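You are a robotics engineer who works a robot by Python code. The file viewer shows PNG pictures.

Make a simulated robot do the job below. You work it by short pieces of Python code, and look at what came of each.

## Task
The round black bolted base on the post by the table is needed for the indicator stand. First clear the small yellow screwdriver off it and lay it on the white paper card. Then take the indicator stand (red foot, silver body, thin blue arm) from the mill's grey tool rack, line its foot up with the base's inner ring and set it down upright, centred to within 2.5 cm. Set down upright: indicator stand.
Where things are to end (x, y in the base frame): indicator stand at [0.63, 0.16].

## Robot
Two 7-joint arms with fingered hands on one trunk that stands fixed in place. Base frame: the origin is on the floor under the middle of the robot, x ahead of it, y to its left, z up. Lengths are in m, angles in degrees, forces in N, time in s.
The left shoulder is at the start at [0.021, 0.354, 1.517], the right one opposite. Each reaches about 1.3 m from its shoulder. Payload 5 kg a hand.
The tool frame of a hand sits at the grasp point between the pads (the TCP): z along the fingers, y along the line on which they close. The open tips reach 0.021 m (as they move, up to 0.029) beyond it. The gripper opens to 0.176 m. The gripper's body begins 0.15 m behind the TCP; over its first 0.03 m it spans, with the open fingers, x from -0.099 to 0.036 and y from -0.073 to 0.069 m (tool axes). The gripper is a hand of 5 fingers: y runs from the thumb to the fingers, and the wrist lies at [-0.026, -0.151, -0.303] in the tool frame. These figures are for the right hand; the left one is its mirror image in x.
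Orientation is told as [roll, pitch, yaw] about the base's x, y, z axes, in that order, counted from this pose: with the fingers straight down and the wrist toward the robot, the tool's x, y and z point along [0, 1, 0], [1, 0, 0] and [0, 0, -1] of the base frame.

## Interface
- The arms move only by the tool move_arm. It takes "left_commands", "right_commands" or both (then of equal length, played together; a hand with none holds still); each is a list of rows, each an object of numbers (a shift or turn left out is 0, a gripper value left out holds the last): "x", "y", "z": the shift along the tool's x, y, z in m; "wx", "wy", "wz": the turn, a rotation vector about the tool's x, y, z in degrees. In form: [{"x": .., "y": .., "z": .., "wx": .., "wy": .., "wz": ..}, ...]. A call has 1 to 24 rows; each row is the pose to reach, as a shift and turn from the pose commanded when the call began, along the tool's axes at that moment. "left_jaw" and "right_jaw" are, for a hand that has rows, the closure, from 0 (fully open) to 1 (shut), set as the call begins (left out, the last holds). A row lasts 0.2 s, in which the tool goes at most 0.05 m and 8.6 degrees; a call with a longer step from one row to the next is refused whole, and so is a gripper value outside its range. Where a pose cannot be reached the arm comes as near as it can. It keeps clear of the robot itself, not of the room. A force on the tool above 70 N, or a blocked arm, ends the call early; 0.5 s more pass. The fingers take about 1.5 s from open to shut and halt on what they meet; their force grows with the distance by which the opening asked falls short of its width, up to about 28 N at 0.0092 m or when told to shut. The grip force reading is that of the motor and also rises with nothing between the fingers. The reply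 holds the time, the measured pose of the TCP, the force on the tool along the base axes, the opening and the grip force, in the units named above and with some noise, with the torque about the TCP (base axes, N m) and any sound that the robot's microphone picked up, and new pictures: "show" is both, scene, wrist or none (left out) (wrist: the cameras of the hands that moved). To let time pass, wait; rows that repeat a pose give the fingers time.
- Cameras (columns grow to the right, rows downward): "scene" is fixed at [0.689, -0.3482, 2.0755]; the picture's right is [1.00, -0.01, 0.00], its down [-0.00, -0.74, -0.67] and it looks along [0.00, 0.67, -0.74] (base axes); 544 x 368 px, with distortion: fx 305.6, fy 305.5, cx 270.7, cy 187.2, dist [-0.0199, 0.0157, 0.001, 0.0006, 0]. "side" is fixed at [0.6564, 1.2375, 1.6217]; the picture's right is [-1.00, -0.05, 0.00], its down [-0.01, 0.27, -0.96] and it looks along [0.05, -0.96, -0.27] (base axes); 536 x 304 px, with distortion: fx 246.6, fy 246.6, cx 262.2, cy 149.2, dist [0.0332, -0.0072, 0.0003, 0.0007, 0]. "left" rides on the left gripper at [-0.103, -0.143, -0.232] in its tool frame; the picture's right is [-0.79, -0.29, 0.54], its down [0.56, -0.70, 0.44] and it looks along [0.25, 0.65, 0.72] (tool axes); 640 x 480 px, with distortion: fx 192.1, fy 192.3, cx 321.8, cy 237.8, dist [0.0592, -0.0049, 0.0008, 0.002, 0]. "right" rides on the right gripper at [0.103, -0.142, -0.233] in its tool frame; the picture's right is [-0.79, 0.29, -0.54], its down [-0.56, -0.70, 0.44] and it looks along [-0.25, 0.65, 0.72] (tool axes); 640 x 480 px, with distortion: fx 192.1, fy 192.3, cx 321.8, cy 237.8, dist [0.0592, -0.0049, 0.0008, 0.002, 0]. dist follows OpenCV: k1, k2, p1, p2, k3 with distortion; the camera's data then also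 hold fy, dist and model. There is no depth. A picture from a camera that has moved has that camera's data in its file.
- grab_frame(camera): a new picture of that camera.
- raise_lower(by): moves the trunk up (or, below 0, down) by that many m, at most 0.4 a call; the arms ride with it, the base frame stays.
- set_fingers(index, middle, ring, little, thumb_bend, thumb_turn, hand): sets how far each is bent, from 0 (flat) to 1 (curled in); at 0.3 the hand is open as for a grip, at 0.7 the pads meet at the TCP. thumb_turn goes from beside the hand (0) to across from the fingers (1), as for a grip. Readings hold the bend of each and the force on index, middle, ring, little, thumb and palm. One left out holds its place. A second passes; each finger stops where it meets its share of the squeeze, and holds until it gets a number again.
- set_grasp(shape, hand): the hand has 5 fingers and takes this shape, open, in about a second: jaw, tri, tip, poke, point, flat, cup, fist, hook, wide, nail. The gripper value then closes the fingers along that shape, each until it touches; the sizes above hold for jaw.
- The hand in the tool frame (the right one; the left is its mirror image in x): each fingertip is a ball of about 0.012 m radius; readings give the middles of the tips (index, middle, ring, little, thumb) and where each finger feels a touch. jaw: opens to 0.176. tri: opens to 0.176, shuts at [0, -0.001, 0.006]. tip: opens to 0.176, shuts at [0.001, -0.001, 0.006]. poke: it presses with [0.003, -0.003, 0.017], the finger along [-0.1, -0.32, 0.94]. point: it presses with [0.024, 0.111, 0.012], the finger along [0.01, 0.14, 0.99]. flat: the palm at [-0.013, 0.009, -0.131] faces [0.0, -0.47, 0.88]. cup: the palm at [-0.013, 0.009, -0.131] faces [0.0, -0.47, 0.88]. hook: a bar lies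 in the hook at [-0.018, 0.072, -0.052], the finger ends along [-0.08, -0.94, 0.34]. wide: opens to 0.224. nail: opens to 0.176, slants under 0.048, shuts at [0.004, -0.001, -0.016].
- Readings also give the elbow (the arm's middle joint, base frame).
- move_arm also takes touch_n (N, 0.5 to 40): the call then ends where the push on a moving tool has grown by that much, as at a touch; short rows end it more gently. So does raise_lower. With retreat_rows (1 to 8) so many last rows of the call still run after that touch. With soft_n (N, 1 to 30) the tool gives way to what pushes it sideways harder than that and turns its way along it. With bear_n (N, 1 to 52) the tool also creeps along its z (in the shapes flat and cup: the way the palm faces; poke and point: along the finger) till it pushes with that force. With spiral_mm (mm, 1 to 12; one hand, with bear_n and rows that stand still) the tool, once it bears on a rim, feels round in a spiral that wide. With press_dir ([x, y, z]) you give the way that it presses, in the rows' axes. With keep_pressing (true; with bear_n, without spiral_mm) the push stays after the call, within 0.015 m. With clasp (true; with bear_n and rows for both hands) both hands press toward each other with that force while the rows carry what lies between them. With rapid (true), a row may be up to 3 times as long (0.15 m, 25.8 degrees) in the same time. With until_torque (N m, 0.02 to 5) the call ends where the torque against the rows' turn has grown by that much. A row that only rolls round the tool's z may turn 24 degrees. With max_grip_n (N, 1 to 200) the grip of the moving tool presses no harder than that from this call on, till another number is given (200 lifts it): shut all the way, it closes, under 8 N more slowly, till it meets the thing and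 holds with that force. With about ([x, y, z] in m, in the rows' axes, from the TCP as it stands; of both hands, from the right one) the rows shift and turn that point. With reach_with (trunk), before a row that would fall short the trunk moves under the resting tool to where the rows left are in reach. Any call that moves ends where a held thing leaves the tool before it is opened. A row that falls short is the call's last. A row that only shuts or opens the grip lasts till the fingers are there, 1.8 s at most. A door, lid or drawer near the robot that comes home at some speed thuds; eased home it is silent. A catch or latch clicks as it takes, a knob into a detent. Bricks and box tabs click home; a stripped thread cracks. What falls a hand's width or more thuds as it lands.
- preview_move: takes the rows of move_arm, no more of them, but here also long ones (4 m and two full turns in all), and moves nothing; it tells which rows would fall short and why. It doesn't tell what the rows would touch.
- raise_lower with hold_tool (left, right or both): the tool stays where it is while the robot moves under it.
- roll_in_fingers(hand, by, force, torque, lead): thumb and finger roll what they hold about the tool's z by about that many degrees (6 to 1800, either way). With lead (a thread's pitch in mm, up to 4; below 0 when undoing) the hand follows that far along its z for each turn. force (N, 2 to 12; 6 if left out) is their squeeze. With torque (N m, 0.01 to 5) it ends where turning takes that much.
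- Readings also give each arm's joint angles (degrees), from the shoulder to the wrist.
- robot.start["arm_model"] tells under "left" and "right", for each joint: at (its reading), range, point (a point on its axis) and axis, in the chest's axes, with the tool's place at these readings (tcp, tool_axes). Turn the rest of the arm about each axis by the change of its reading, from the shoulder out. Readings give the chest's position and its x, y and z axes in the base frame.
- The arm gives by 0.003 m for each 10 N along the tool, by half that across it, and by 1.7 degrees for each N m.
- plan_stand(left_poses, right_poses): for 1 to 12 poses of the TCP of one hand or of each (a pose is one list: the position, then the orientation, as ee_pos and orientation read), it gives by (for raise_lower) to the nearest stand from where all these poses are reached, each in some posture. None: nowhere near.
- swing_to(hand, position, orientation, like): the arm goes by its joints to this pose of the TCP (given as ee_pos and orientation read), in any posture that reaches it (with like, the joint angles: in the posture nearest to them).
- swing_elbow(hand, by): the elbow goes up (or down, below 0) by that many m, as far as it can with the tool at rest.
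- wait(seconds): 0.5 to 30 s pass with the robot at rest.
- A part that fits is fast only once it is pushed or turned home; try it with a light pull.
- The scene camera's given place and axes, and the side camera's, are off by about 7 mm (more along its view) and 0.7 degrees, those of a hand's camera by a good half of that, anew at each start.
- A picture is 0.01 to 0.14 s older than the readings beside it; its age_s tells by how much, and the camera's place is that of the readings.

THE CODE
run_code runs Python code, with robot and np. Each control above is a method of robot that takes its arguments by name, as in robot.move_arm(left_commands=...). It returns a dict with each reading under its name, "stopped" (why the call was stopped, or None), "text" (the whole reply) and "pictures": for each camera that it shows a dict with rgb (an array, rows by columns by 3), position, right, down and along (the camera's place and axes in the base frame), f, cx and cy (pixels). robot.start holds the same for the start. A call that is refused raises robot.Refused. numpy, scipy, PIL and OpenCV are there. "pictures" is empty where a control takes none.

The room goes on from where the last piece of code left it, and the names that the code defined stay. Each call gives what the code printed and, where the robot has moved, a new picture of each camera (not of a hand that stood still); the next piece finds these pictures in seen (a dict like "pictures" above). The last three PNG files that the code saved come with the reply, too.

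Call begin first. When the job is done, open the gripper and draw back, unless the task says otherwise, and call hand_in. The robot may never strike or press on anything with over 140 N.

Request:
begin()

```text
The code runs in /workdir/runs/start0.
time: 0.0
left_ee_pos: [0.6371, 0.6149, 1.6]
left_orientation: [0.0, -0.2, 0.0]
left_contact_force: [0.3, 0.1, 0.6]
left_wrist_torque: [-0.04, 0.02, 0.02]
left_gripper_width: 0.1757
left_grasp_force: 0.2
left_shape: jaw
left_bend: [0.3, 0.3, 0.3, 0.3, 0.3, 0.97]
left_finger forces: [0.1, 0.0, 0.0, 0.0, 0.0, 0.1]
left_fingertips: [[-0.0108, 0.0996, 0.0055], [0.019, 0.0995, 0.0069], [0.0482, 0.1013, 0.0001], [0.0754, 0.0984, -0.0322], [-0.0003, -0.1012, 0.0035]]
left_joint angles: [-3.3, 113.6, 33.0, 103.3, 104.9, -75.9, 25.8]
left_elbow: [0.0652, 0.8005, 1.7307]
right_ee_pos: [0.6636, -0.0123, 1.6768]
right_orientation: [0.0, 0.1, -0.1]
right_contact_force: [-0.3, 0.3, -0.1]
right_wrist_torque: [-0.01, -0.01, 0.01]
right_gripper_width: 0.1759
right_grasp_force: 0.0
right_shape: jaw
right_bend: [0.3, 0.3, 0.3, 0.3, 0.3, 0.97]
right_finger forces: [0.0, 0.0, 0.0, 0.0, 0.0, 0.0]
right_fingertips: [[0.0112, 0.1007, 0.0055], [-0.0189, 0.1, 0.0072], [-0.0485, 0.1008, -0.0005], [-0.0746, 0.0981, -0.0324], [-0.0003, -0.1004, 0.0043]]
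right_joint angles: [136.6, 17.2, -91.5, 90.0, -81.8, 91.1, -107.2]
right_elbow: [0.3568, -0.4663, 1.8709]
trunk travel left (down, up): [-0.675, 0.126]
chest position: [0.0223, 0.0002, 1.516]
chest axes: [[0.9999, 0.0001, -0.0172], [-0.0001, 1.0, -0.0001], [0.0172, 0.0001, 0.9999]]
at 0 s; pictures: scene, right, left, side
```

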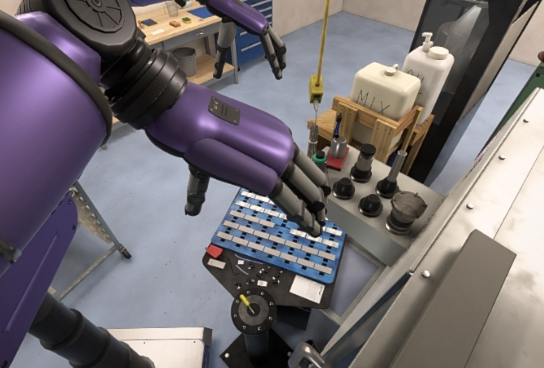

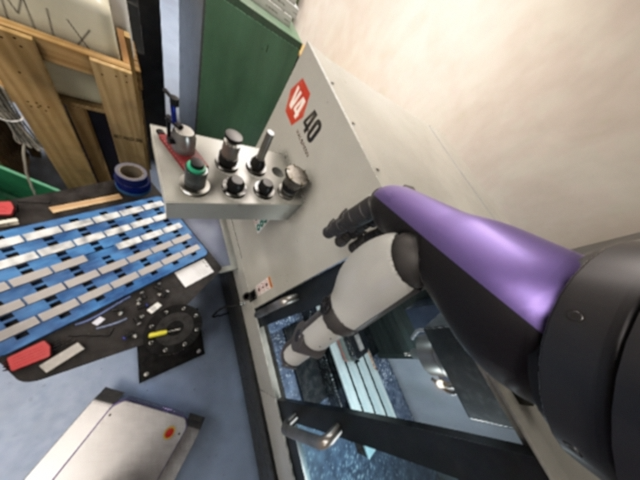

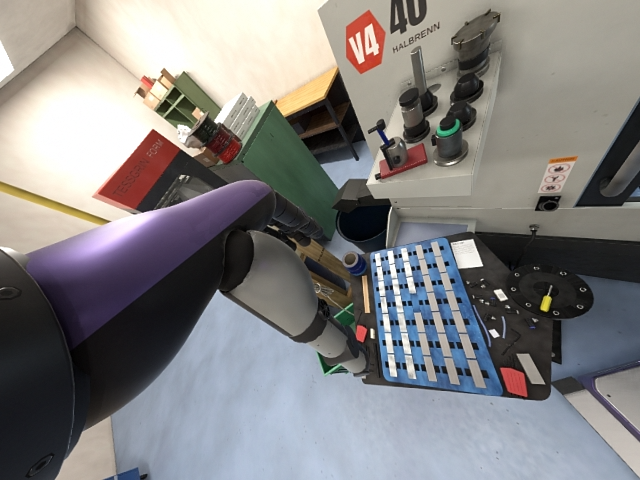

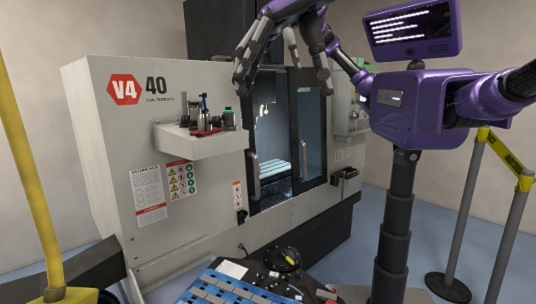

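```python
import cv2, json
from PIL import Image
S=robot.start
print(S.keys())
for k,p in S['pictures'].items():
    print(k,{a:(b if a!='rgb' else b.shape) for a,b in p.items()})
print(json.dumps(S['arm_model'],default=lambda o:np.asarray(o).tolist()))
def crop(p,box,sc,name):
    im=Image.fromarray(np.asarray(p['rgb']).astype(np.uint8)).crop(box)
    im=im.resize((int(im.width*sc),int(im.height*sc)),Image.BICUBIC); im.save(name)
P0=S['pictures']
crop(P0['scene'],(190,80,450,368),4,'a.png')
crop(P0['left'],(340,0,640,420),3,'b.png')
crop(P0['right'],(0,70,330,400),3.5,'c.png')
```

```text
dict_keys(['stopped', 'text', 'time', 'left_ee_pos', 'left_orientation', 'left_contact_force', 'left_wrist_torque', 'left_gripper_width', 'left_grasp_force', 'left_shape', 'left_bend', 'left_finger forces', 'left_fingertips', 'left_joint angles', 'left_elbow', 'right_ee_pos', 'right_orientation', 'right_contact_force', 'right_wrist_torque', 'right_gripper_width', 'right_grasp_force', 'right_shape', 'right_bend', 'right_finger forces', 'right_fingertips', 'right_joint angles', 'right_elbow', 'trunk travel left (down, up)', 'chest position', 'chest axes', 'pictures', 'arm_model'])
scene {'position': array([ 0.689 , -0.3482,  2.0755]), 'right': array([ 1.    , -0.0065,  0.    ]), 'down': array([-0.0048, -0.7388, -0.6739]), 'along': array([ 0.0044,  0.6739, -0.7388]), 'f': 305.6, 'cx': 270.7, 'cy': 187.2, 'fy': 305.5, 'dist': array([-0.0199,  0.0157,  0.001 ,  0.0006,  0.    ]), 'model': 'radial', 'age_s': 0.108, 'rgb': (368, 544, 3)}
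right {'position': array([0.5205, 0.0914, 1.9077]), 'right': array([ 0.2873, -0.7917,  0.5393]), 'down': array([-0.7036, -0.5564, -0.4419]), 'along': array([ 0.6499, -0.2525, -0.7168]), 'f': 192.1, 'cx': 321.8, 'cy': 237.8, 'fy': 192.3, 'dist': array([ 0.0592, -0.0049,  0.0008,  0.002 ,  0.    ]), 'model': 'radial', 'age_s': 0.046, 'rgb': (480, 640, 3)}
left {'position': array([0.4948, 0.5112, 1.8328]), 'right': array([-0.2862, -0.7903, -0.5418]), 'down': array([-0.7014,  0.558 , -0.4436]), 'along': array([ 0.6529,  0.2531, -0.714 ]), 'f': 192.1, 'cx': 321.8, 'cy': 237.8, 'fy': 192.3, 'dist': array([ 0.0592, -0.0049,  0.0008,  0.002 ,  0.    ]), 'model': 'radial', 'age_s': 0.036, 'rgb': (480, 640, 3)}
side {'position': array([0.6564, 1.2375, 1.6217]), 'right': array([-0.9986, -0.0535,  0.    ]), 'down': array([-0.0145,  0.2704, -0.9626]), 'along': array([ 0.0515, -0.9612, -0.2708]), 'f': 246.6, 'cx': 262.2, 'cy': 149.2, 'fy': 246.6, 'dist': array([ 0.0332, -0.0072,  0.0003,  0.0007,  0.    ]), 'model': 'radial', 'age_s': 0.092, 'rgb': (304, 536, 3)}
{"left": {"at": [-3.27, 113.6, 32.98, 103.31, 104.95, -75.9, 25.84], "range": [[-66.0, 170.0], [-23.0, 147.0], [-147.0, 147.0], [2.0, 144.0], [-164.0, 164.0], [-115.0, 115.0], [-172.0, 172.0]], "point": [[-0.0018, 0.2682, 0.0004], [-0.0018, 0.3539, 0.0004], [0.0007, 0.4911, 0.0603], [0.0383, 0.8033, 0.2171], [0.1689, 0.7719, 0.2881], [0.4298, 0.6393, 0.4003], [0.4643, 0.6394, 0.3575]], "axis": [[0.0, -1.0, -0.0001], [0.9991, 0.0, -0.0427], [-0.0171, -0.9163, -0.4001], [0.511, 0.336, -0.7912], [-0.8324, 0.4231, -0.3579], [-0.339, -0.8997, -0.275], [-0.6279, -0.0012, 0.7783]], "slides": [false, false, false, false, false, false, false], "tcp": [0.5904, 0.6135, 0.1027], "tool_axes": [[-0.0002, 1.0, 0.0014], [0.9995, 0.0001, 0.0331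], [0.0331, 0.0014, -0.9995]]}, "right": {"at": [136.63, 17.24, -91.51, 90.01, -81.76, 91.13, -107.23], "range": [[-66.0, 170.0], [-23.0, 147.0], [-147.0, 147.0], [2.0, 144.0], [-164.0, 164.0], [-115.0, 115.0], [-172.0, 172.0]], "point": [[-0.0018, -0.2686, 0.0003], [-0.0018, -0.3543, 0.0003], [0.0949, -0.3988, 0.1057], [0.3287, -0.4673, 0.3589], [0.3848, -0.3374, 0.4143], [0.4536, -0.0382, 0.4771], [0.4881, -0.0383, 0.4342]], "axis": [[0.0, -1.0, -0.0001], [0.7367, 0.0001, -0.6762], [0.6458, -0.2965, 0.7035], [-0.7312, 0.0251, 0.6817], [0.2197, 0.9548, 0.2005], [-0.744, 0.2969, -0.5986], [0.6266, -0.0012, -0.7794]], "slides": [false, false, false, false, false, false, false], "tcp": [0.6138, -0.0123, 0.1793], "tool_axes": [[0.0013, 1.0, -0.0005], [0.9995, -0.0013, 0.0314], [0.0314, -0.0005, -0.9995]]}}
at 0 s; pictures: a.png, b.png, c.png
```

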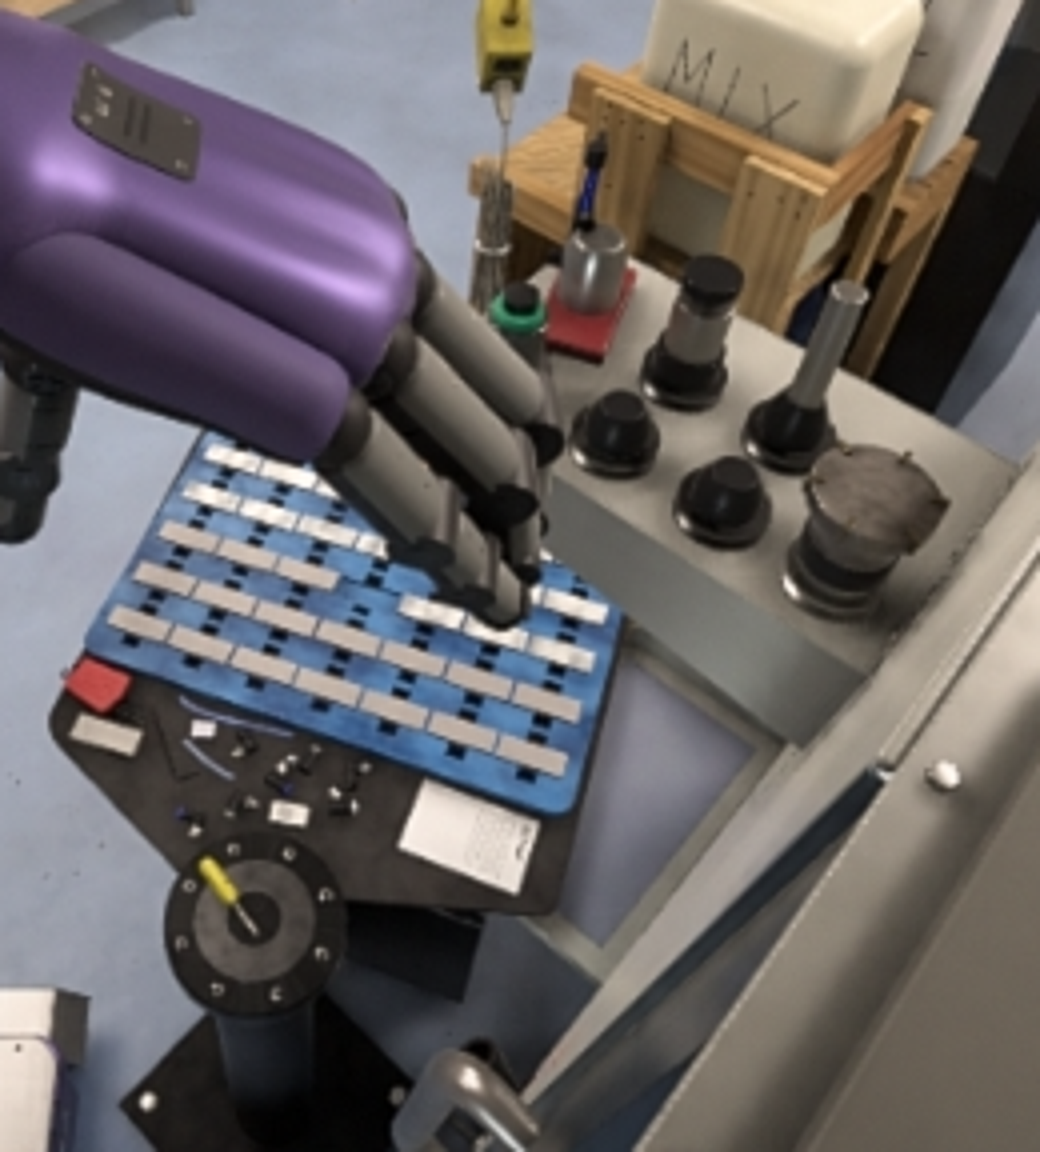

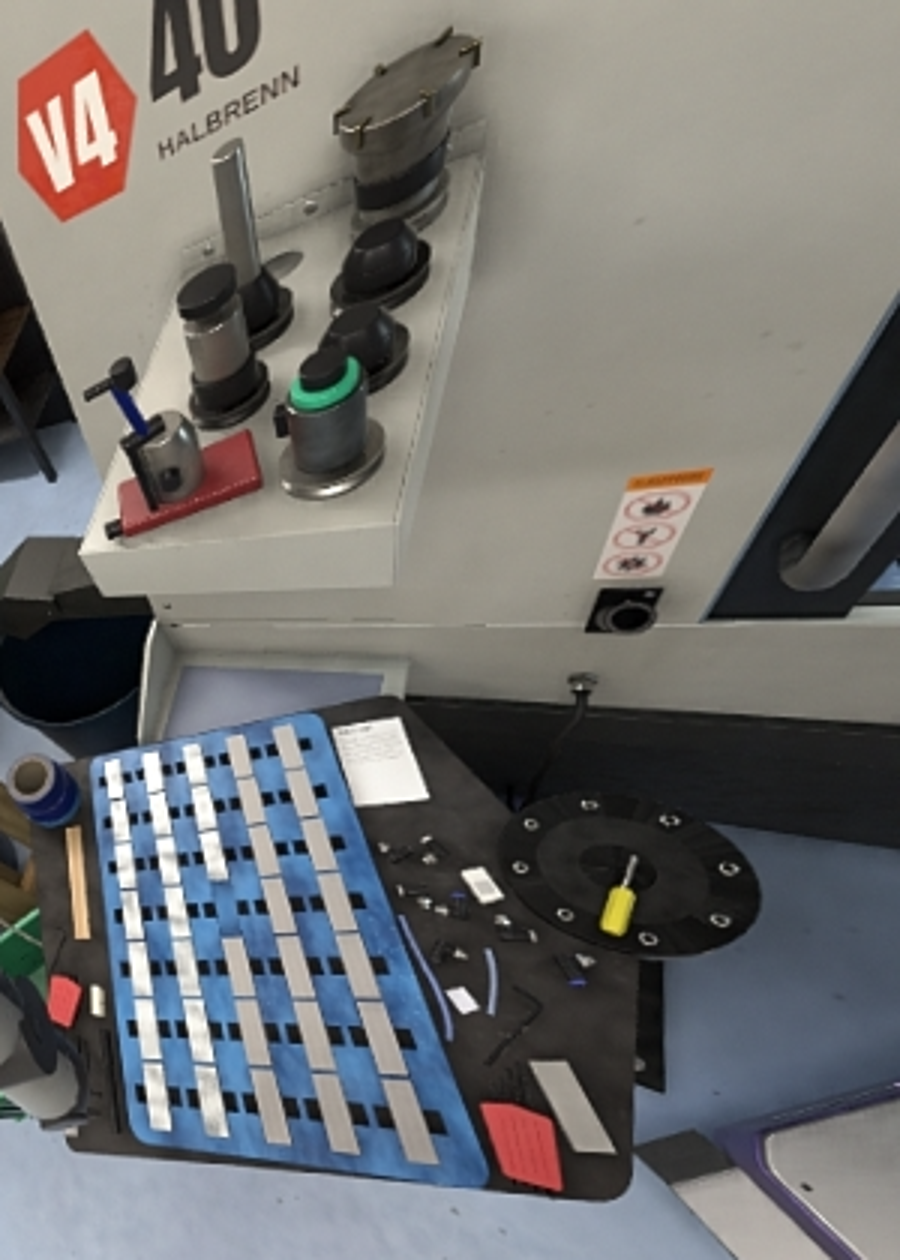

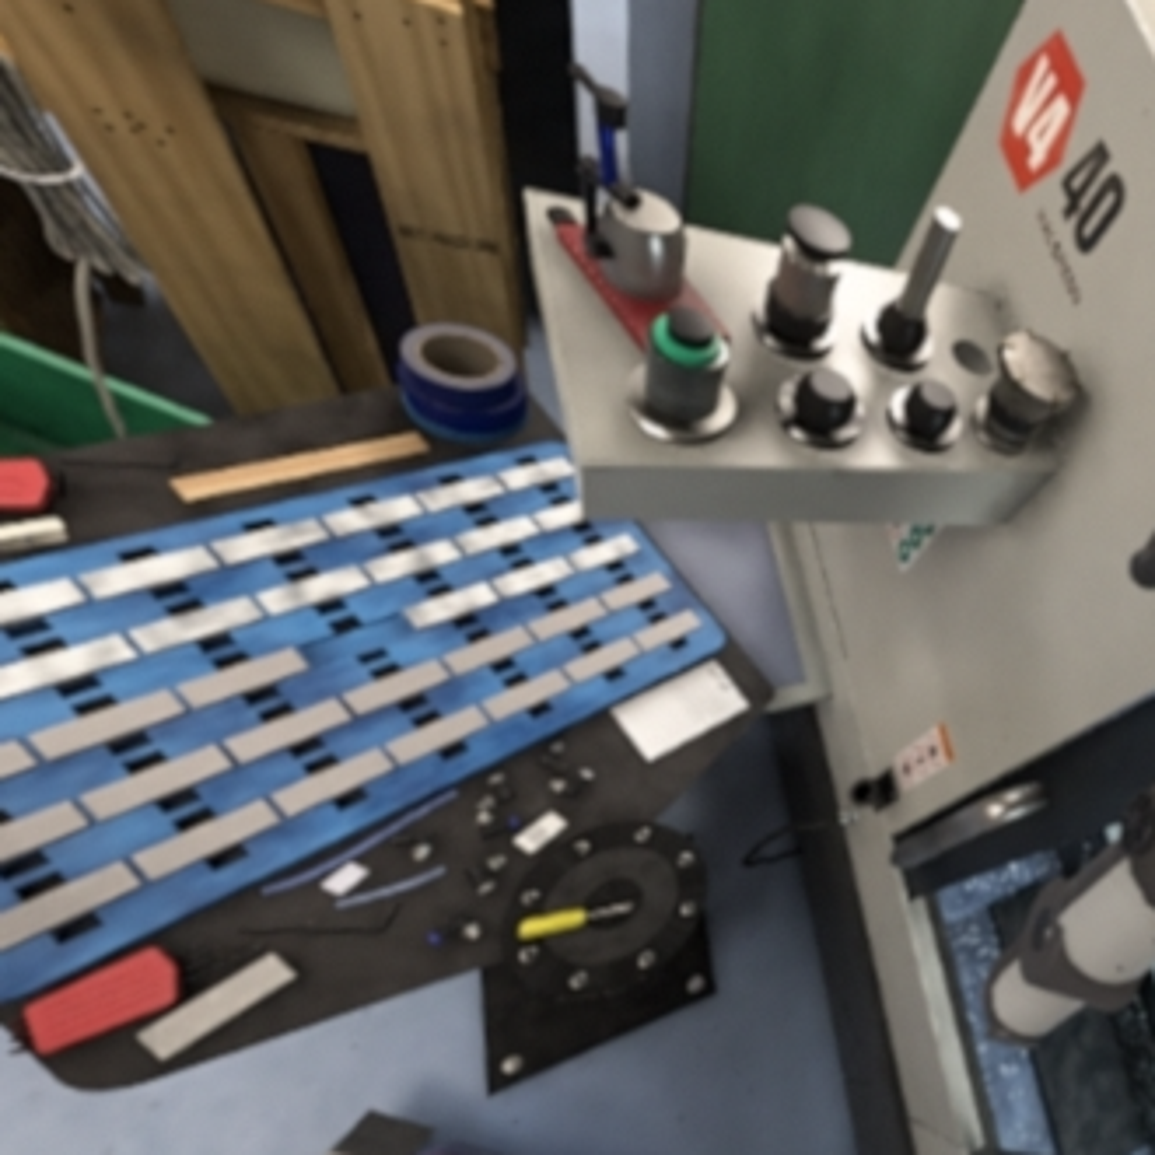

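```python
from scipy.spatial.transform import Rotation as Rot
np.set_printoptions(precision=4,suppress=True,linewidth=150)
def KK(p): return np.array([[p['f'],0,p['cx']],[0,p.get('fy',p['f']),p['cy']],[0,0,1.]])
def RC(p): return np.array([p['right'],p['down'],p['along']],float)
def ray(p,uv):
    n=cv2.undistortPointsIter(np.array([[uv]],float),KK(p),np.array(p['dist'],float),None,None,(3,100,1e-9))[0,0]
    d=RC(p).T@np.array([n[0],n[1],1]); return np.array(p['position'],float),d/np.linalg.norm(d)
def proj(p,X):
    X=np.atleast_2d(np.array(X,float)); c=(X-np.array(p['position']))@RC(p).T
    return cv2.projectPoints(c,np.zeros(3),np.zeros(3),KK(p),np.array(p['dist'],float))[0][:,0]
def tri(obs):
    A=np.zeros((3,3));b=np.zeros(3);rs=[ray(p,uv) for p,uv in obs]
    for o,d in rs:
        M=np.eye(3)-np.outer(d,d);A+=M;b+=M@o
    X=np.linalg.solve(A,b)
    return X,np.array([np.linalg.norm(np.cross(X-o,d)) for o,d in rs])
def onz(p,uv,z):
    o,d=ray(p,uv); return o+d*(z-o[2])/d[2]
def un(box,sc,u,v): return (box[0]+(u+.5)/sc-.5, box[1]+(v+.5)/sc-.5)
sc_=lambda u,v:(P0['scene'],un((190,80),4,u,v))
le_=lambda u,v:(P0['left'],un((340,0),3,u,v))
ri_=lambda u,v:(P0['right'],un((0,70),3.5,u,v))
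pts={'base c':[sc_(254,918),le_(618,868),ri_(612,903)],
'hand end':[sc_(205,862),le_(611,932),ri_(520,930)],
'hand front':[sc_(232,898),le_(624,890),ri_(585,918)],
'tip':[sc_(256,934),le_(635,856),ri_(632,907)],
'card1':[sc_(425,779),le_(356,806),ri_(612,714)],
'card2':[sc_(398,848),le_(429,798),ri_(648,761)],
'card3':[sc_(518,893),le_(399,717),ri_(748,706)],
'card4':[sc_(540,822),le_(332,728),ri_(714,661)],
'green top':[sc_(521,296),le_(323,366),ri_(691,325)],
'rod top':[sc_(849,293),le_(228,148),ri_(948,218)],
'cap top':[sc_(713,275),le_(207,288),ri_(820,230)],
'stand top':[sc_(596,152),le_(123,370),ri_(610,103)],
'body top':[sc_(596,240),le_(160,428),ri_(645,212)],
'rack corner':[le_(398,525),ri_(583,465)],
'rack corner2':[le_(80,551),ri_(524,187)],
}
for k,v in pts.items(): print(k,*tri(v))
crop(P0['side'],(140,70,330,304),5,'a.png')
crop(P0['left'],(355,105,475,195),9,'b.png')
crop(P0['scene'],(300,105,390,190),10,'c.png')
```

```text
base c [0.6225 0.1561 0.7511] [0.0087 0.0027 0.0097]
hand end [0.5672 0.2169 0.7549] [0.0093 0.0027 0.0097]
hand front [0.5989 0.1724 0.7602] [0.0078 0.002  0.0069]
tip [0.6259 0.1355 0.7585] [0.0084 0.0023 0.0083]
card1 [0.8179 0.3178 0.7446] [0.008  0.0048 0.0042]
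card2 [0.7838 0.2383 0.7415] [0.0104 0.0045 0.0083]
card3 [0.9098 0.1824 0.7478] [0.0077 0.0029 0.0074]
card4 [0.9443 0.2627 0.7509] [0.0083 0.0034 0.0069]
green top [0.8347 0.2891 1.5212] [0.0084 0.004  0.0045]
rod top [1.022  0.2253 1.5798] [0.0073 0.0051 0.0022]
cap top [0.9611 0.2868 1.5415] [0.0075 0.0043 0.0036]
stand top [0.8925 0.3814 1.576 ] [0.0091 0.0058 0.0041]
body top [0.9021 0.3675 1.5091] [0.0103 0.0058 0.005 ]
rack corner [0.7647 0.3002 1.4334] [0.0013 0.0013]
rack corner2 [0.9256 0.4644 1.4406] [0.0001 0.0001]
at 0 s; pictures: a.png, b.png, c.png
```

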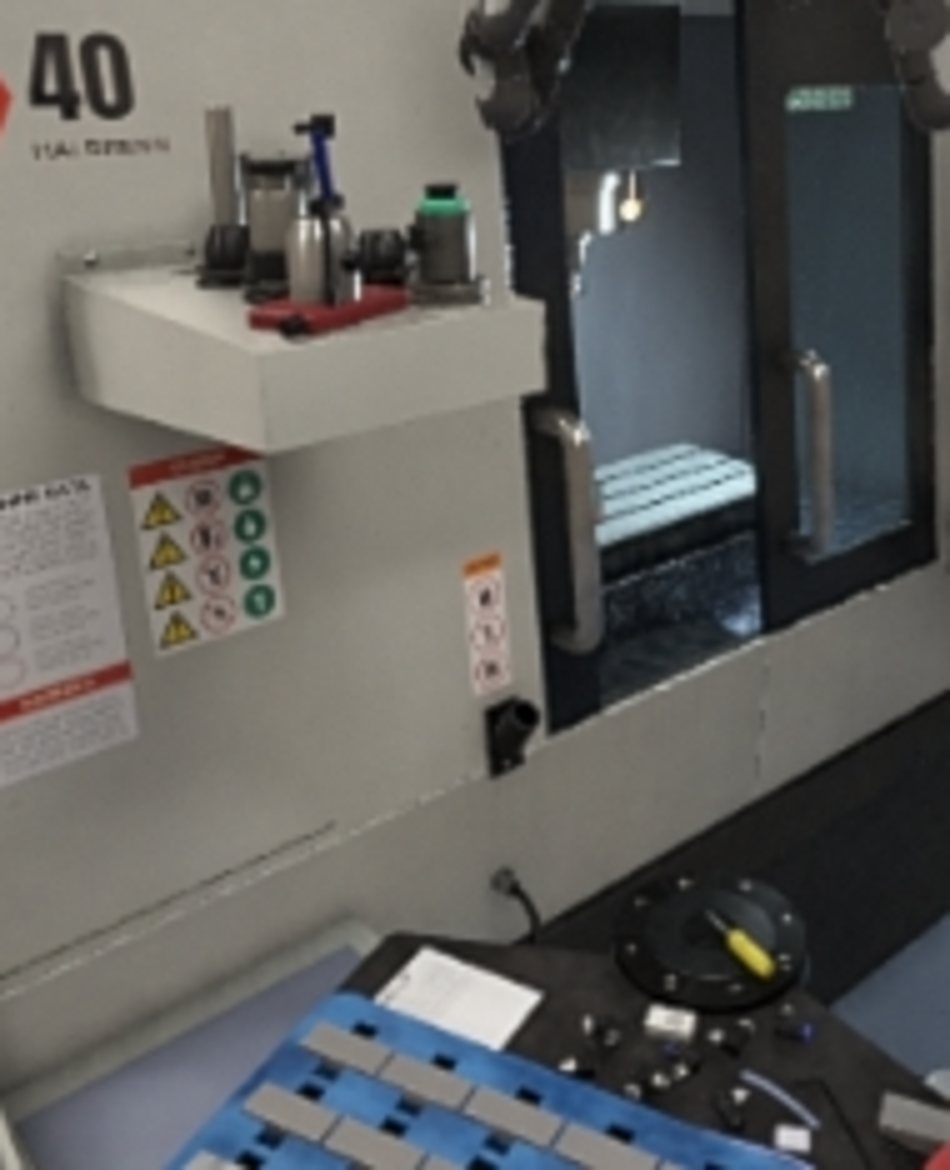

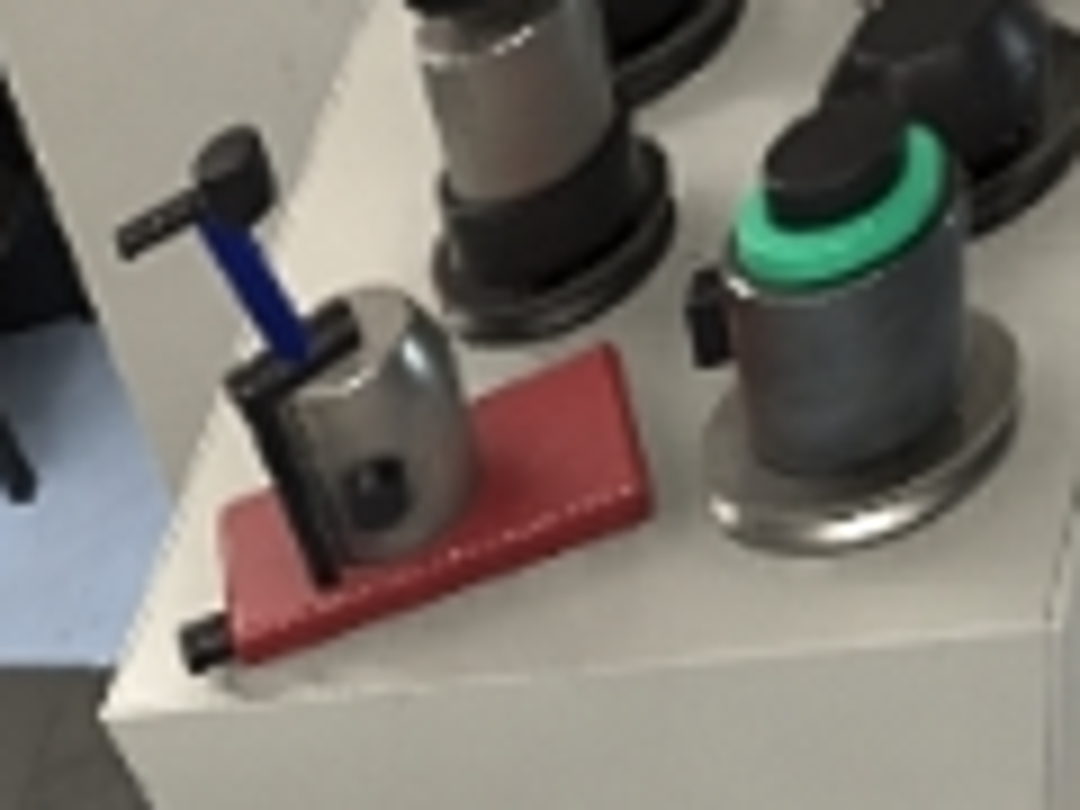

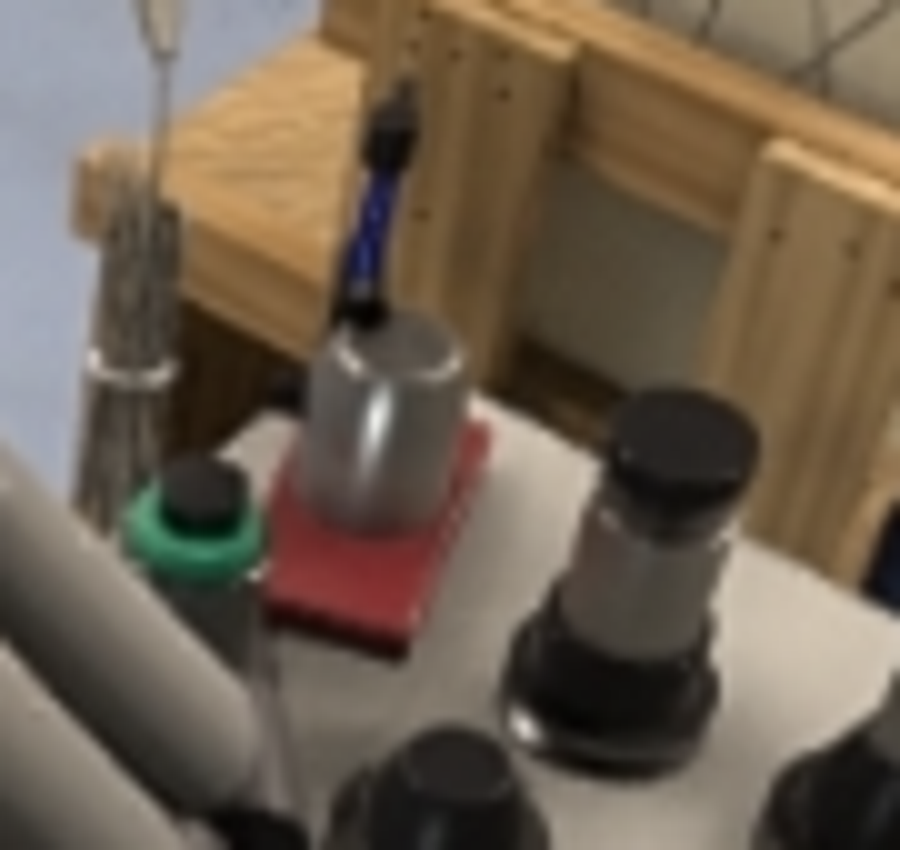

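```python
si_=lambda u,v:(P0['side'],un((140,70),5,u,v))
pts={'sticker top':[le_(670,478),ri_(945,742),si_(483,562)],
'V4':[le_(76,128),ri_(1043,112),(P0['side'],(124,90))],
'socket':[le_(632,615),ri_(865,793),si_(520,718)],
'gland':[le_(582,684),si_(502,881)],
'green top':[sc_(521,296),le_(323,366),ri_(691,325),si_(441,186)],
'rod top':[sc_(849,293),le_(228,148),ri_(948,218),si_(218,108)],
'stand top':[sc_(596,152),le_(123,370),ri_(610,103),si_(322,122)],
'rack corner':[le_(398,525),ri_(583,465),si_(543,302)],
'rack corner b':[le_(393,585),ri_(585,517),si_(545,388)],
'rack corner2':[le_(80,551),ri_(524,187),si_(260,350)],
'handle top':[sc_(470,1075),si_(575,425),ri_(1020,800)],
'yellow box':[(P0['scene'],(316,88)),(P0['side'],(55,292))],
'tape':[le_(35,777),ri_(457,354)],
}
for k,v in pts.items(): print(k,*tri(v))
R0=np.array([[0,1,0],[1,0,0],[0,0,-1.]]).T
def ori2R(o): return Rot.from_euler('xyz',o,degrees=True).as_matrix()@R0
def R2ori(R): return Rot.from_matrix(R@R0.T).as_euler('xyz',degrees=True)
print(np.array(S['left_ee_pos'])+ori2R(S['left_orientation'])@np.array([-0.103,-0.143,-0.232]))
import inspect
print([m for m in dir(robot) if not m.startswith('_')])
for pose in ([0.583,0.195,0.78,0,0,35],[0.583,0.195,0.95,0,0,35],[0.85,0.255,0.77,0,0,35],[0.85,0.255,0.77,0,0,0],[0.9,0.37,1.48,0,-45,0],[0.63,0.16,0.8,0,-45,0]):
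    print(pose,robot.plan_stand(left_poses=[pose])['text'])
```

```text
sticker top [ 0.8777 -0.0551  1.0657] [0.0045 0.0046 0.0056]
V4 [1.2638 0.2418 1.5851] [0.0076 0.0044 0.0055]
socket [ 0.834  -0.0223  0.8886] [0.0073 0.005  0.0057]
gland [ 0.8637 -0.0514  0.6445] [0.0024 0.0024]
green top [0.8363 0.2895 1.5208] [0.0095 0.0029 0.0036 0.0032]
rod top [1.0265 0.2266 1.5772] [0.0086 0.0053 0.002  0.0044]
stand top [0.8964 0.3833 1.574 ] [0.0113 0.0043 0.003  0.0052]
rack corner [0.7629 0.3002 1.4346] [0.0008 0.0023 0.0019]
rack corner b [0.7637 0.3019 1.3667] [0.0009 0.0029 0.0035]
rack corner2 [0.9291 0.4658 1.4357] [0.0024 0.0019 0.0023]
handle top [ 0.7869 -0.1265  1.2115] [0.0024 0.0151 0.0172]
yellow box [0.9285 0.9777 1.3371] [0.0209 0.0209]
tape [1.0804 0.7221 0.9095] [0.0026 0.0026]
[0.4933 0.5119 1.8315]
['Refused', 'start']
[0.583, 0.195, 0.78, 0, 0, 35] by: 0.0
[0.583, 0.195, 0.95, 0, 0, 35] by: 0.0
[0.85, 0.255, 0.77, 0, 0, 35] by: -0.2
[0.85, 0.255, 0.77, 0, 0, 0] by: -0.1
[0.9, 0.37, 1.48, 0, -45, 0] by: 0.0
[0.63, 0.16, 0.8, 0, -45, 0] by: 0.0
at 0 s; pictures: scene, side
```

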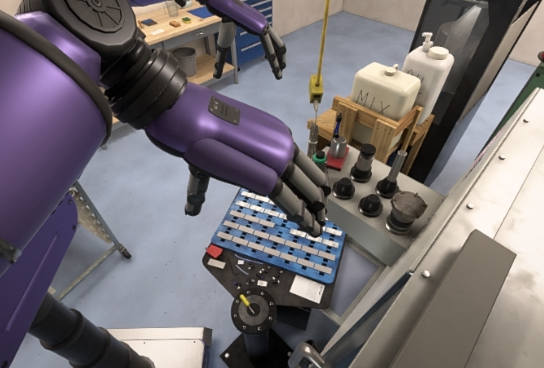

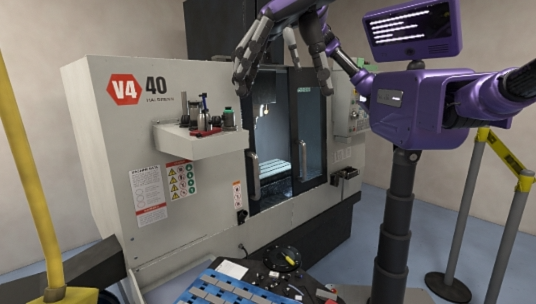

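```python
print('mill top corner',tri([(P0['right'],(307,43)),(P0['side'],(61,67))]))
print(tri([(P0['right'],(307,43)),(P0['side'],(85,56))]))
print(tri([(P0['scene'],(521,88)),(P0['right'],(307,43))]))
n_m=np.array([-0.61,0.793,0]);p_m=np.array([0.878,-0.055,1.0])
def onplane(p,uv,p0,n):
    o,d=ray(p,uv); return o+d*((p0-o)@n)/(d@n)
for uv in [(521,88),(470,165),(430,225),(380,310),(475,230),(385,368)]: print(uv,onplane(P0['scene'],uv,p_m,n_m))
for uv in [(85,56),(180,60),(255,66),(300,66)]: print('side',uv,onplane(P0['side'],uv,p_m,n_m))
last=dict(S)
cmd={'left':(np.array(S['left_ee_pos']),ori2R(S['left_orientation'])),'right':(np.array(S['right_ee_pos']),ori2R(S['right_orientation']))}
def cur(h): return np.array(last[h+'_ee_pos'],float),ori2R(last[h+'_orientation'])
def mkrow(p0,Ra,p,R):
    d=Ra.T@(np.array(p)-p0); w=Rot.from_matrix(Ra.T@R).as_rotvec(degrees=True)
    return dict(x=float(d[0]),y=float(d[1]),z=float(d[2]),wx=float(w[0]),wy=float(w[1]),wz=float(w[2]))
def asR(o): 
    o=np.array(o,float); return o if o.shape==(3,3) else ori2R(o)
def prev(h,poses):
    p0,Ra=cur(h)
    rows=[mkrow(p0,Ra,p,asR(o)) for p,o in poses]
    r=robot.preview_move(**{h+'_commands':rows}); print(r['text']); return r
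r=prev('left',[([0.58,0.5,1.3],[0,0,15]),([0.583,0.195,0.95],[0,0,35]),([0.583,0.195,0.76],[0,0,35]),([0.583,0.195,0.85],[0,0,35]),([0.85,0.26,0.85],[0,0,35]),([0.85,0.26,0.75],[0,0,35])])
print(r.keys())
r=prev('left',[([0.58,0.5,1.3],[0,0,15]),([0.583,0.195,0.95],[0,0,35]),([0.583,0.195,0.76],[0,0,35]),([0.583,0.195,0.85],[0,0,35]),([0.85,0.26,0.85],[0,0,15]),([0.85,0.26,0.75],[0,0,15])])
```

```text
mill top corner (array([1.4309, 0.33  , 1.6694]), array([0.0082, 0.0082]))
(array([1.3475, 0.3094, 1.6997]), array([0.001, 0.001]))
(array([1.267 , 0.2871, 1.7167]), array([0.0025, 0.0025]))
(521, 88) [1.1387 0.1455 1.7945]
(470, 165) [1.1401 0.1466 1.6044]
(430, 225) [1.1371 0.1443 1.376 ]
(380, 310) [1.2445 0.227  0.5211]
(475, 230) [ 2.8351  1.4505 -0.5733]
(385, 368) [-0.2841 -0.9489  5.0164]
side (85, 56) [1.3493 0.3075 1.7008]
side (180, 60) [1.0798 0.1003 1.7038]
side (255, 66) [ 0.7685 -0.1393  1.691 ]
side (300, 66) [ 0.5141 -0.3349  1.6997]
left hand would fall short: row 2, 3, 4, 5, 6 (row 2: joint 1, 2 at its end (1 is at the shoulder); short by 0.155 m and 7.0 degrees; another posture of the arm reaches the last pose; with reach_with the robot looks for a place from which the rows are in reach)
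left fingertips at the last pose, as now bent (base frame): [[0.937, 0.309, 0.744], [0.919, 0.333, 0.743], [0.904, 0.357, 0.75], [0.886, 0.378, 0.782], [0.766, 0.202, 0.746]]
dict_keys(['stopped', 'text', 'left hand would fall short', 'left fingertips at the last pose, as now bent (base frame)', 'pictures'])
left hand would fall short: row 2, 3, 4, 5, 6 (row 2: joint 1, 2 at its end (1 is at the shoulder); short by 0.155 m and 7.0 degrees; another posture of the arm reaches the last pose; with reach_with the robot looks for a place from which the rows are in reach)
left fingertips at the last pose, as now bent (base frame): [[0.948, 0.275, 0.744], [0.94, 0.304, 0.743], [0.933, 0.333, 0.75], [0.924, 0.358, 0.782], [0.751, 0.234, 0.746]]
at 0 s; pictures: scene, side
```

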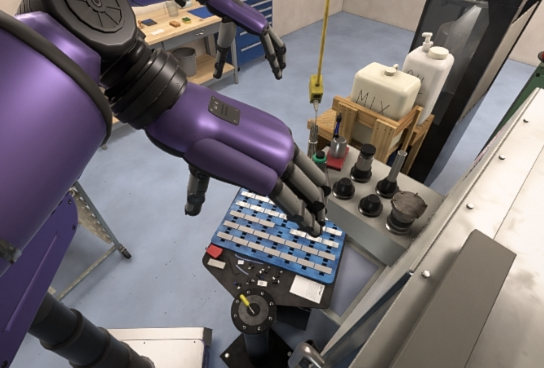

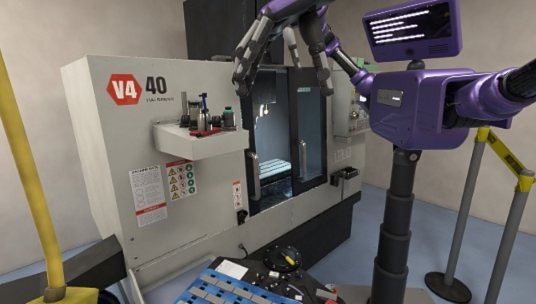

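```python
from scipy.optimize import least_squares
AM=S['arm_model']
def chest(r=None):
    r=r or last
    return np.array(r['chest position'],float),np.array(r['chest axes'],float).T
def fk(h,q,dz=0,ch=None):
    m=AM[h];R=np.eye(3);t=np.zeros(3);pts=[]
    for i in range(7):
        a=np.array(m['axis'][i]);a=a/np.linalg.norm(a);p=np.array(m['point'][i])
        pts.append(R@p+t)
        Ri=Rot.from_rotvec(a*np.radians(q[i]-m['at'][i])).as_matrix()
        t=R@(p-Ri@p)+t;R=R@Ri
    tcp=R@np.array(m['tcp'])+t;Rt=R@np.array(m['tool_axes']).T
    c,C=ch or chest();c=c+np.array([0,0,dz])
    return C@tcp+c,C@Rt,np.array(pts)@C.T+c
for h in ('left','right'):
    p,R,pts=fk(h,S[h+'_joint angles']);print(h,p,R2ori(R),pts)
def ik(h,p,R,q0,dz=0,w=1e-4,marg=3):
    lo,hi=np.array(AM[h]['range']).T
    def f(q):
        a,Ra,_=fk(h,q,dz)
        return np.r_[a-p,0.3*Rot.from_matrix(Ra@R.T).as_rotvec(),w*np.radians(q-q0)]
    s=least_squares(f,np.clip(q0,lo+marg+.1,hi-marg-.1),bounds=(lo+marg,hi-marg),max_nfev=60)
    return s.x,np.linalg.norm(s.fun[:6])
rng=np.random.default_rng(0)
def sols(h,p,o,dz=0,n=20):
    lo,hi=np.array(AM[h]['range']).T;out=[]
    for i in range(n):
        q,e=ik(h,np.array(p),asR(o),rng.uniform(lo,hi),dz)
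        if e<2e-3: out.append(q)
    return out
for p,o in (([0.583,0.195,0.76],[0,0,35]),([0.85,0.26,0.75],[0,0,35]),([0.85,0.26,0.75],[0,0,10])):
    print(p,o)
    for q in sorted(sols('left',p,o),key=lambda q:q[2]):
        print(np.round(q),fk('left',q)[2][3])
```

```text
left [0.6145 0.6141 1.6084] [ 0.1356 -0.924  -0.0022] [[0.0205 0.2684 1.5164]
 [0.0205 0.3541 1.5164]
 [0.024  0.4913 1.5762]
 [0.0644 0.8035 1.7323]
 [0.1962 0.7721 1.8011]
 [0.459  0.6396 1.9087]
 [0.4928 0.6397 1.8654]]
right [ 0.6393 -0.0115  1.6845] [-0.0175 -0.8342 -0.0548] [[ 0.0205 -0.2684  1.5164]
 [ 0.0205 -0.3541  1.5164]
 [ 0.1191 -0.3985  1.6201]
 [ 0.3574 -0.4667  1.8691]
 [ 0.4144 -0.3367  1.9235]
 [ 0.4841 -0.0375  1.985 ]
 [ 0.5179 -0.0376  1.9415]]
[0.583, 0.195, 0.76] [0, 0, 35]
[  78.   14. -136.  102.   38.  -78.  151.] [0.4948 0.4524 1.3903]
[  76.   17. -132.  102.   36.  -80.  148.] [0.485  0.4716 1.3717]
[  61.   26. -112.  102. -156.   89.  -48.] [0.4175 0.54   1.2748]
[  57.   27. -108.  102. -159.   90.  -51.] [0.4013 0.548  1.2558]
[  54.   28. -104.  102. -161.   91.  -54.] [0.3875 0.5531 1.2404]
[ 25.  26. -67. 102.  -4. -95.  99.] [0.2317 0.5386 1.1018]
[   9.   15.  -46.  102.  161.   91. -101.] [0.1234 0.4619 1.0386]
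[  8.  14. -43. 102. -21. -90.  77.] [0.1119 0.4499 1.0337]
[ -1.   1. -28. 102. -32. -83.  62.] [0.0391 0.3474 1.0162]
[ -9. -19. -10. 102. -45. -68.  43.] [-0.0146  0.1819  1.0477]
[  -9.  -20.  -10.  102.  135.   68. -137.] [-0.0148  0.1809  1.0481]
[0.85, 0.26, 0.75] [0, 0, 35]
[  76.   13. -130.   66.   49.  -56.  121.] [0.4926 0.443  1.3758]
[  64.   20. -105.   66. -147.   65.  -72.] [0.449  0.4884 1.2954]
[  61.   20.  -99.   66. -150.   67.  -75.] [0.4377 0.4926 1.277 ]
[ 50.  20. -79.  66.  18. -71.  95.] [0.3952 0.4911 1.2141]
[ 46.  19. -71.  66.  13. -72.  90.] [0.3768 0.4832 1.1894]
[ 46.  19. -70.  66.  12. -72.  90.] [0.3747 0.482  1.1866]
[ 39.  16. -57.  66.   4. -73.  82.] [0.3456 0.46   1.1508]
[ 32.   9. -38.  66. -10. -73.  71.] [0.3042 0.4068 1.1074]
[ 30.   6. -33.  66. -13. -72.  67.] [0.2945 0.3892 1.099 ]
[ 25. -18.   9.  66. -43. -59.  42.] [0.2515 0.2062 1.0977]
[0.85, 0.26, 0.75] [0, 0, 10]
[  77.   20. -131.   71.   36.  -41.  108.] [0.4819 0.4975 1.3857]
[  76.   20. -129.   71.   36.  -41.  106.] [0.479  0.502  1.3806]
[  75.   22. -126.   71.   35.  -42.  104.] [0.4736 0.5095 1.3712]
[  72.   23. -120.   71. -147.   44.  -80.] [0.4627 0.522  1.3528]
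[  70.   24. -117.   71. -147.   45.  -82.] [0.4566 0.5278 1.3427]
[  69.   25. -114.   71.   32.  -46.   96.] [0.4501 0.533  1.3321]
[  65.   26. -106.   71.   29.  -48.   91.] [0.4345 0.5424 1.3075]
[ 59.  27. -96.  71.  26. -51.  84.] [0.4135 0.5491 1.2754]
[ 42.  25. -66.  71.  15. -57.  65.] [0.3456 0.5318 1.1798]
[ 36.  21. -53.  71.  10. -59.  57.] [0.3162 0.506  1.1422]
[ 22.  -8.   1.  71. -17. -56.  14.] [0.2356 0.2811 1.0704]
[  22.  -11.    5.   71.  161.   55. -169.] [0.2352 0.2593 1.0743]
[ 24. -20.  19.  71. -25. -52.  -0.] [0.2415 0.1946 1.0966]
at 0 s; pictures: none, as the robot has not moved
```

```python
print('ladder foot',onz(P0['scene'],(128,256),0),onz(P0['scene'],(60,298),0))
print('stanchion',onz(P0['side'],(445,285),0))
crop(P0['scene'],(0,120,200,368),4,'a.png')
Rfix=Rot.from_euler('y',0.8,degrees=True).as_matrix()
_fk=fk
def fk(h,q,dz=0,ch=None):
    p,R,pts=_fk(h,q,dz,ch)
    return Rfix@p,Rfix@R,pts
for h in ('left','right'):
    p,R,pts=fk(h,S[h+'_joint angles']);print(h,p,R2ori(R))
q0=np.array(S['left_joint angles'])
for tgt,o in (([0.55,0.5,1.3],[0,0,10]),([0.55,0.3,1.05],[0,0,30])):
  for seed in ([20,50,-50,110,20,-80,70],[0,70,-20,110,50,-80,50],[45,35,-90,110,20,-90,110]):
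    q1,e=ik('left',np.array(tgt),ori2R(o),np.array(seed,float),w=1e-3)
    print(tgt,np.round(q1),e)
    for s in (0.25,.5,.75,1):
        p,R,pts=fk('left',q0+(q1-q0)*s);print('   ',p,np.round(R2ori(R)),pts[3],pts[5])
```

```text
ladder foot [-0.3961  0.8398  0.    ] [-0.7693  0.5146  0.    ]
stanchion [-0.74 -0.52  0.  ]
left [0.6369 0.6141 1.5997] [ 0.1356 -0.124  -0.0022]
right [ 0.6628 -0.0115  1.6754] [-0.0183 -0.0342 -0.0548]
[0.55, 0.5, 1.3] [ 41.  82. -23. 141.  66. -89.  62.] 5.888028698785371e-06
    [0.5963 0.6515 1.5024] [1. 3. 8.] [0.0355 0.8313 1.6668] [0.4346 0.6543 1.8192]
    [0.57   0.6389 1.4121] [ 1.  4. 12.] [0.0322 0.8481 1.5963] [0.4178 0.6322 1.7321]
    [0.5574 0.5842 1.3419] [ 1.  4. 13.] [0.0544 0.8533 1.53  ] [0.4014 0.5766 1.6596]
    [0.55 0.5  1.3 ] [ 0. -0. 10.] [0.0991 0.8468 1.4764] [0.3746 0.4997 1.6081]
[0.55, 0.5, 1.3] [ 30.  74.  -8. 141.  64. -97.  58.] 5.831428758032121e-06
    [0.5937 0.6498 1.4963] [1. 4. 7.] [0.0432 0.8357 1.6508] [0.4364 0.6561 1.8149]
    [0.5662 0.6365 1.4042] [ 1.  6. 11.] [0.0462 0.8517 1.5644] [0.42   0.6333 1.7266]
    [0.554  0.5827 1.336 ] [ 1.  4. 11.] [0.0733 0.8506 1.4816] [0.4026 0.5768 1.6558]
    [0.55 0.5  1.3 ] [-0. -0. 10.] [0.1221 0.8326 1.4102] [0.3746 0.4997 1.6081]
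[0.55, 0.5, 1.3] [ 75.  86. -59. 141.  67. -84.  64.] 8.905424066907495e-06
    [0.5873 0.6719 1.5057] [ 0.  2. 11.] [0.0136 0.8302 1.6706] [0.4211 0.671  1.8203]
    [0.5613 0.6591 1.4107] [-1.  4. 15.] [0.0042 0.8472 1.6005] [0.404  0.6536 1.7284]
    [0.5549 0.5917 1.339 ] [-1.  3. 14.] [0.033  0.8537 1.5437] [0.3954 0.5892 1.6552]
    [0.55 0.5  1.3 ] [ 0. -0. 10.] [0.0871 0.8502 1.5175] [0.3746 0.4997 1.6081]
[0.55, 0.3, 1.05] [  52.   48.  -74.  138.   26. -112.  104.] 2.604214765391769e-05
    [0.5781 0.7138 1.3613] [ 0. 13. 23.] [0.0446 0.8489 1.5877] [0.4704 0.7055 1.6966]
    [0.5482 0.6465 1.1603] [ 5. 19. 35.] [0.0901 0.8445 1.4446] [0.49   0.6202 1.5034]
    [0.5501 0.4849 1.0552] [ 7. 14. 36.] [0.1882 0.7916 1.3403] [0.4754 0.4331 1.3926]
    [0.55 0.3  1.05] [-0.  0. 30.] [0.3102 0.6993 1.2986] [0.3874 0.2474 1.3582]
[0.55, 0.3, 1.05] [  52.   48.  -74.  138.   26. -112.  104.] 4.2856898889557424e-05
    [0.5781 0.7138 1.3614] [ 0. 13. 23.] [0.0446 0.8489 1.5877] [0.4704 0.7055 1.6966]
    [0.5482 0.6465 1.1603] [ 5. 19. 35.] [0.09   0.8445 1.4446] [0.49   0.6203 1.5034]
    [0.5501 0.4849 1.0552] [ 7. 14. 36.] [0.1882 0.7916 1.3403] [0.4754 0.4331 1.3926]
    [0.55 0.3  1.05] [-0.  0. 30.] [0.3101 0.6993 1.2985] [0.3874 0.2474 1.3582]
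[0.55, 0.3, 1.05] [  58.   49.  -80.  138.   29. -110.  108.] 2.1160728031336496e-06
    [0.5783 0.7107 1.362 ] [-1. 13. 24.] [0.0425 0.8488 1.5893] [0.4692 0.7069 1.6969]
    [0.551  0.6363 1.1614] [ 3. 19. 36.] [0.0922 0.845  1.4501] [0.4913 0.6181 1.5048]
    [0.5525 0.4728 1.0579] [ 5. 14. 37.] [0.1979 0.7937 1.3557] [0.4773 0.4277 1.3962]
    [0.55 0.3  1.05] [-0. -0. 30.] [0.3257 0.7047 1.3308] [0.3874 0.2474 1.3582]
at 0 s; pictures: a.png
```

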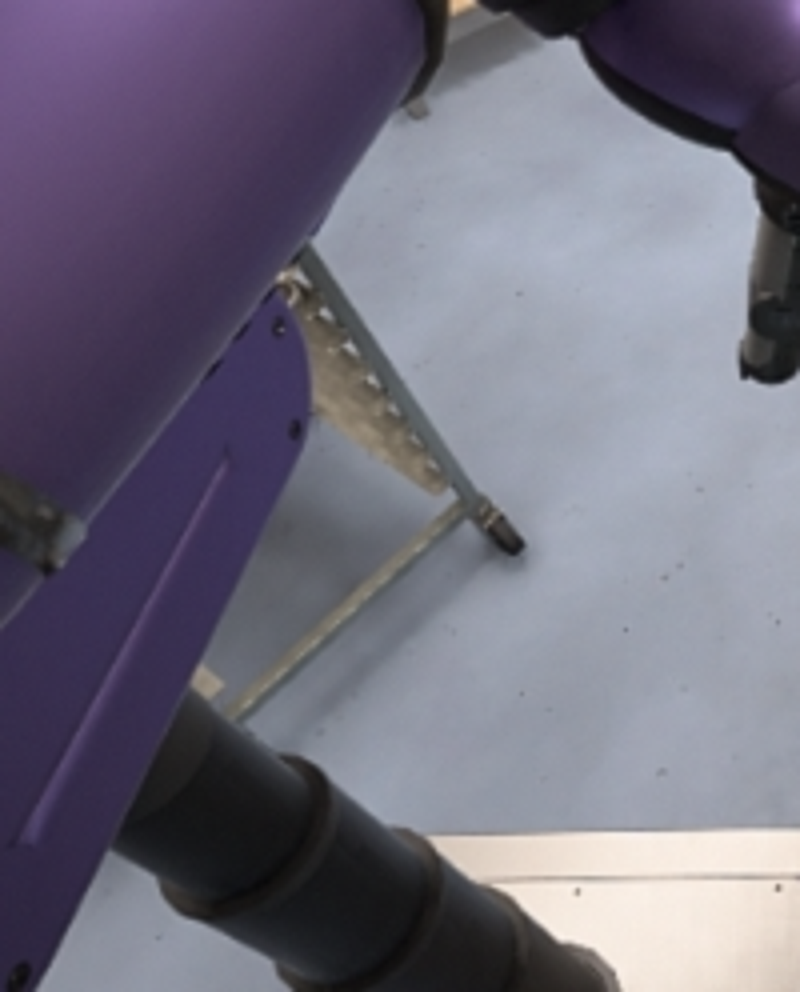

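```python
def upd(r,show=True):
    global last
    last={**last,**r}
    if show: rep(r)
    return r
def rep(r,h='left'):
    print('t',r.get('time'),'stop:',r.get('stopped'))
    for k in ('ee_pos','orientation','contact_force','wrist_torque','gripper_width','grasp_force','finger forces','joint angles','elbow'):
        print('  ',k,r.get(h+'_'+k),end=';')
    print(' chest',r.get('chest position'))
    known=[l for l in r['text'].split('\n') if not l.startswith(('left_','right_','time','chest','trunk travel'))]
    if known: print('  EXTRA',known)
q1,e=ik('left',np.array([0.58,0.36,1.05]),ori2R([0,0,10]),np.array([58,48,-82,132,28,-100,100.]),w=1e-3);print(q1,e)
r=upd(robot.swing_to(hand='left',position=[0.58,0.36,1.05],orientation=[0,0,10],like=[float(x) for x in q1]))
print(r['text'])
```

```text
[ 59.7802  64.2898 -80.8112 137.4299  30.0217 -83.1303  85.9926] 3.240470301860617e-06
t 6.3 stop: None
   ee_pos [0.5803, 0.3601, 1.0496];   orientation [0.0, 0.1, 10.0];   contact_force [-0.2, 0.5, 0.2];   wrist_torque [0.03, -0.04, 0.01];   gripper_width 0.1757;   grasp_force 0.0;   finger forces [0.0, 0.0, 0.1, 0.0, 0.0, 0.0];   joint angles [56.3, 64.0, -77.1, 137.3, 29.7, -83.8, 84.6];   elbow [0.2328, 0.7882, 1.3833]; chest [0.0219, 0.0, 1.5161]
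time: 6.3
left_ee_pos: [0.5803, 0.3601, 1.0496]
left_orientation: [0.0, 0.1, 10.0]
left_contact_force: [-0.2, 0.5, 0.2]
left_wrist_torque: [0.03, -0.04, 0.01]
left_gripper_width: 0.1757
left_grasp_force: 0.0
left_shape: jaw
left_bend: [0.3, 0.3, 0.3, 0.3, 0.3, 0.97]
left_finger forces: [0.0, 0.0, 0.1, 0.0, 0.0, 0.0]
left_fingertips: [[-0.0108, 0.0996, 0.0055], [0.019, 0.0995, 0.0069], [0.0482, 0.1013, 0.0001], [0.0754, 0.0984, -0.0322], [-0.0003, -0.1012, 0.0035]]
left_joint angles: [56.3, 64.0, -77.1, 137.3, 29.7, -83.8, 84.6]
left_elbow: [0.2328, 0.7882, 1.3833]
right_ee_pos: [0.6639, -0.0117, 1.6745]
right_orientation: [-0.1, 0.1, -0.1]
right_contact_force: [0.0, 0.8, 0.0]
right_wrist_torque: [0.0, 0.02, 0.02]
right_gripper_width: 0.176
right_grasp_force: 0.0
right_shape: jaw
right_bend: [0.3, 0.3, 0.3, 0.3, 0.3, 0.97]
right_finger forces: [0.0, 0.0, 0.0, 0.0, 0.1, 0.0]
right_fingertips: [[0.0112, 0.1007, 0.0055], [-0.0189, 0.1, 0.0072], [-0.0485, 0.1008, -0.0005], [-0.0746, 0.0981, -0.0324], [-0.0003, -0.1004, 0.0043]]
right_joint angles: [136.6, 17.3, -91.6, 90.1, -81.7, 91.1, -107.2]
right_elbow: [0.3568, -0.4663, 1.8709]
trunk travel left (down, up): [-0.675, 0.126]
chest position: [0.0219, 0.0, 1.5161]
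chest axes: [[0.9999, 0.0002, -0.0169], [-0.0002, 1.0, 0.0], [0.0169, 0.0001, 0.9999]]
at 6 s; pictures: scene, left, side
```

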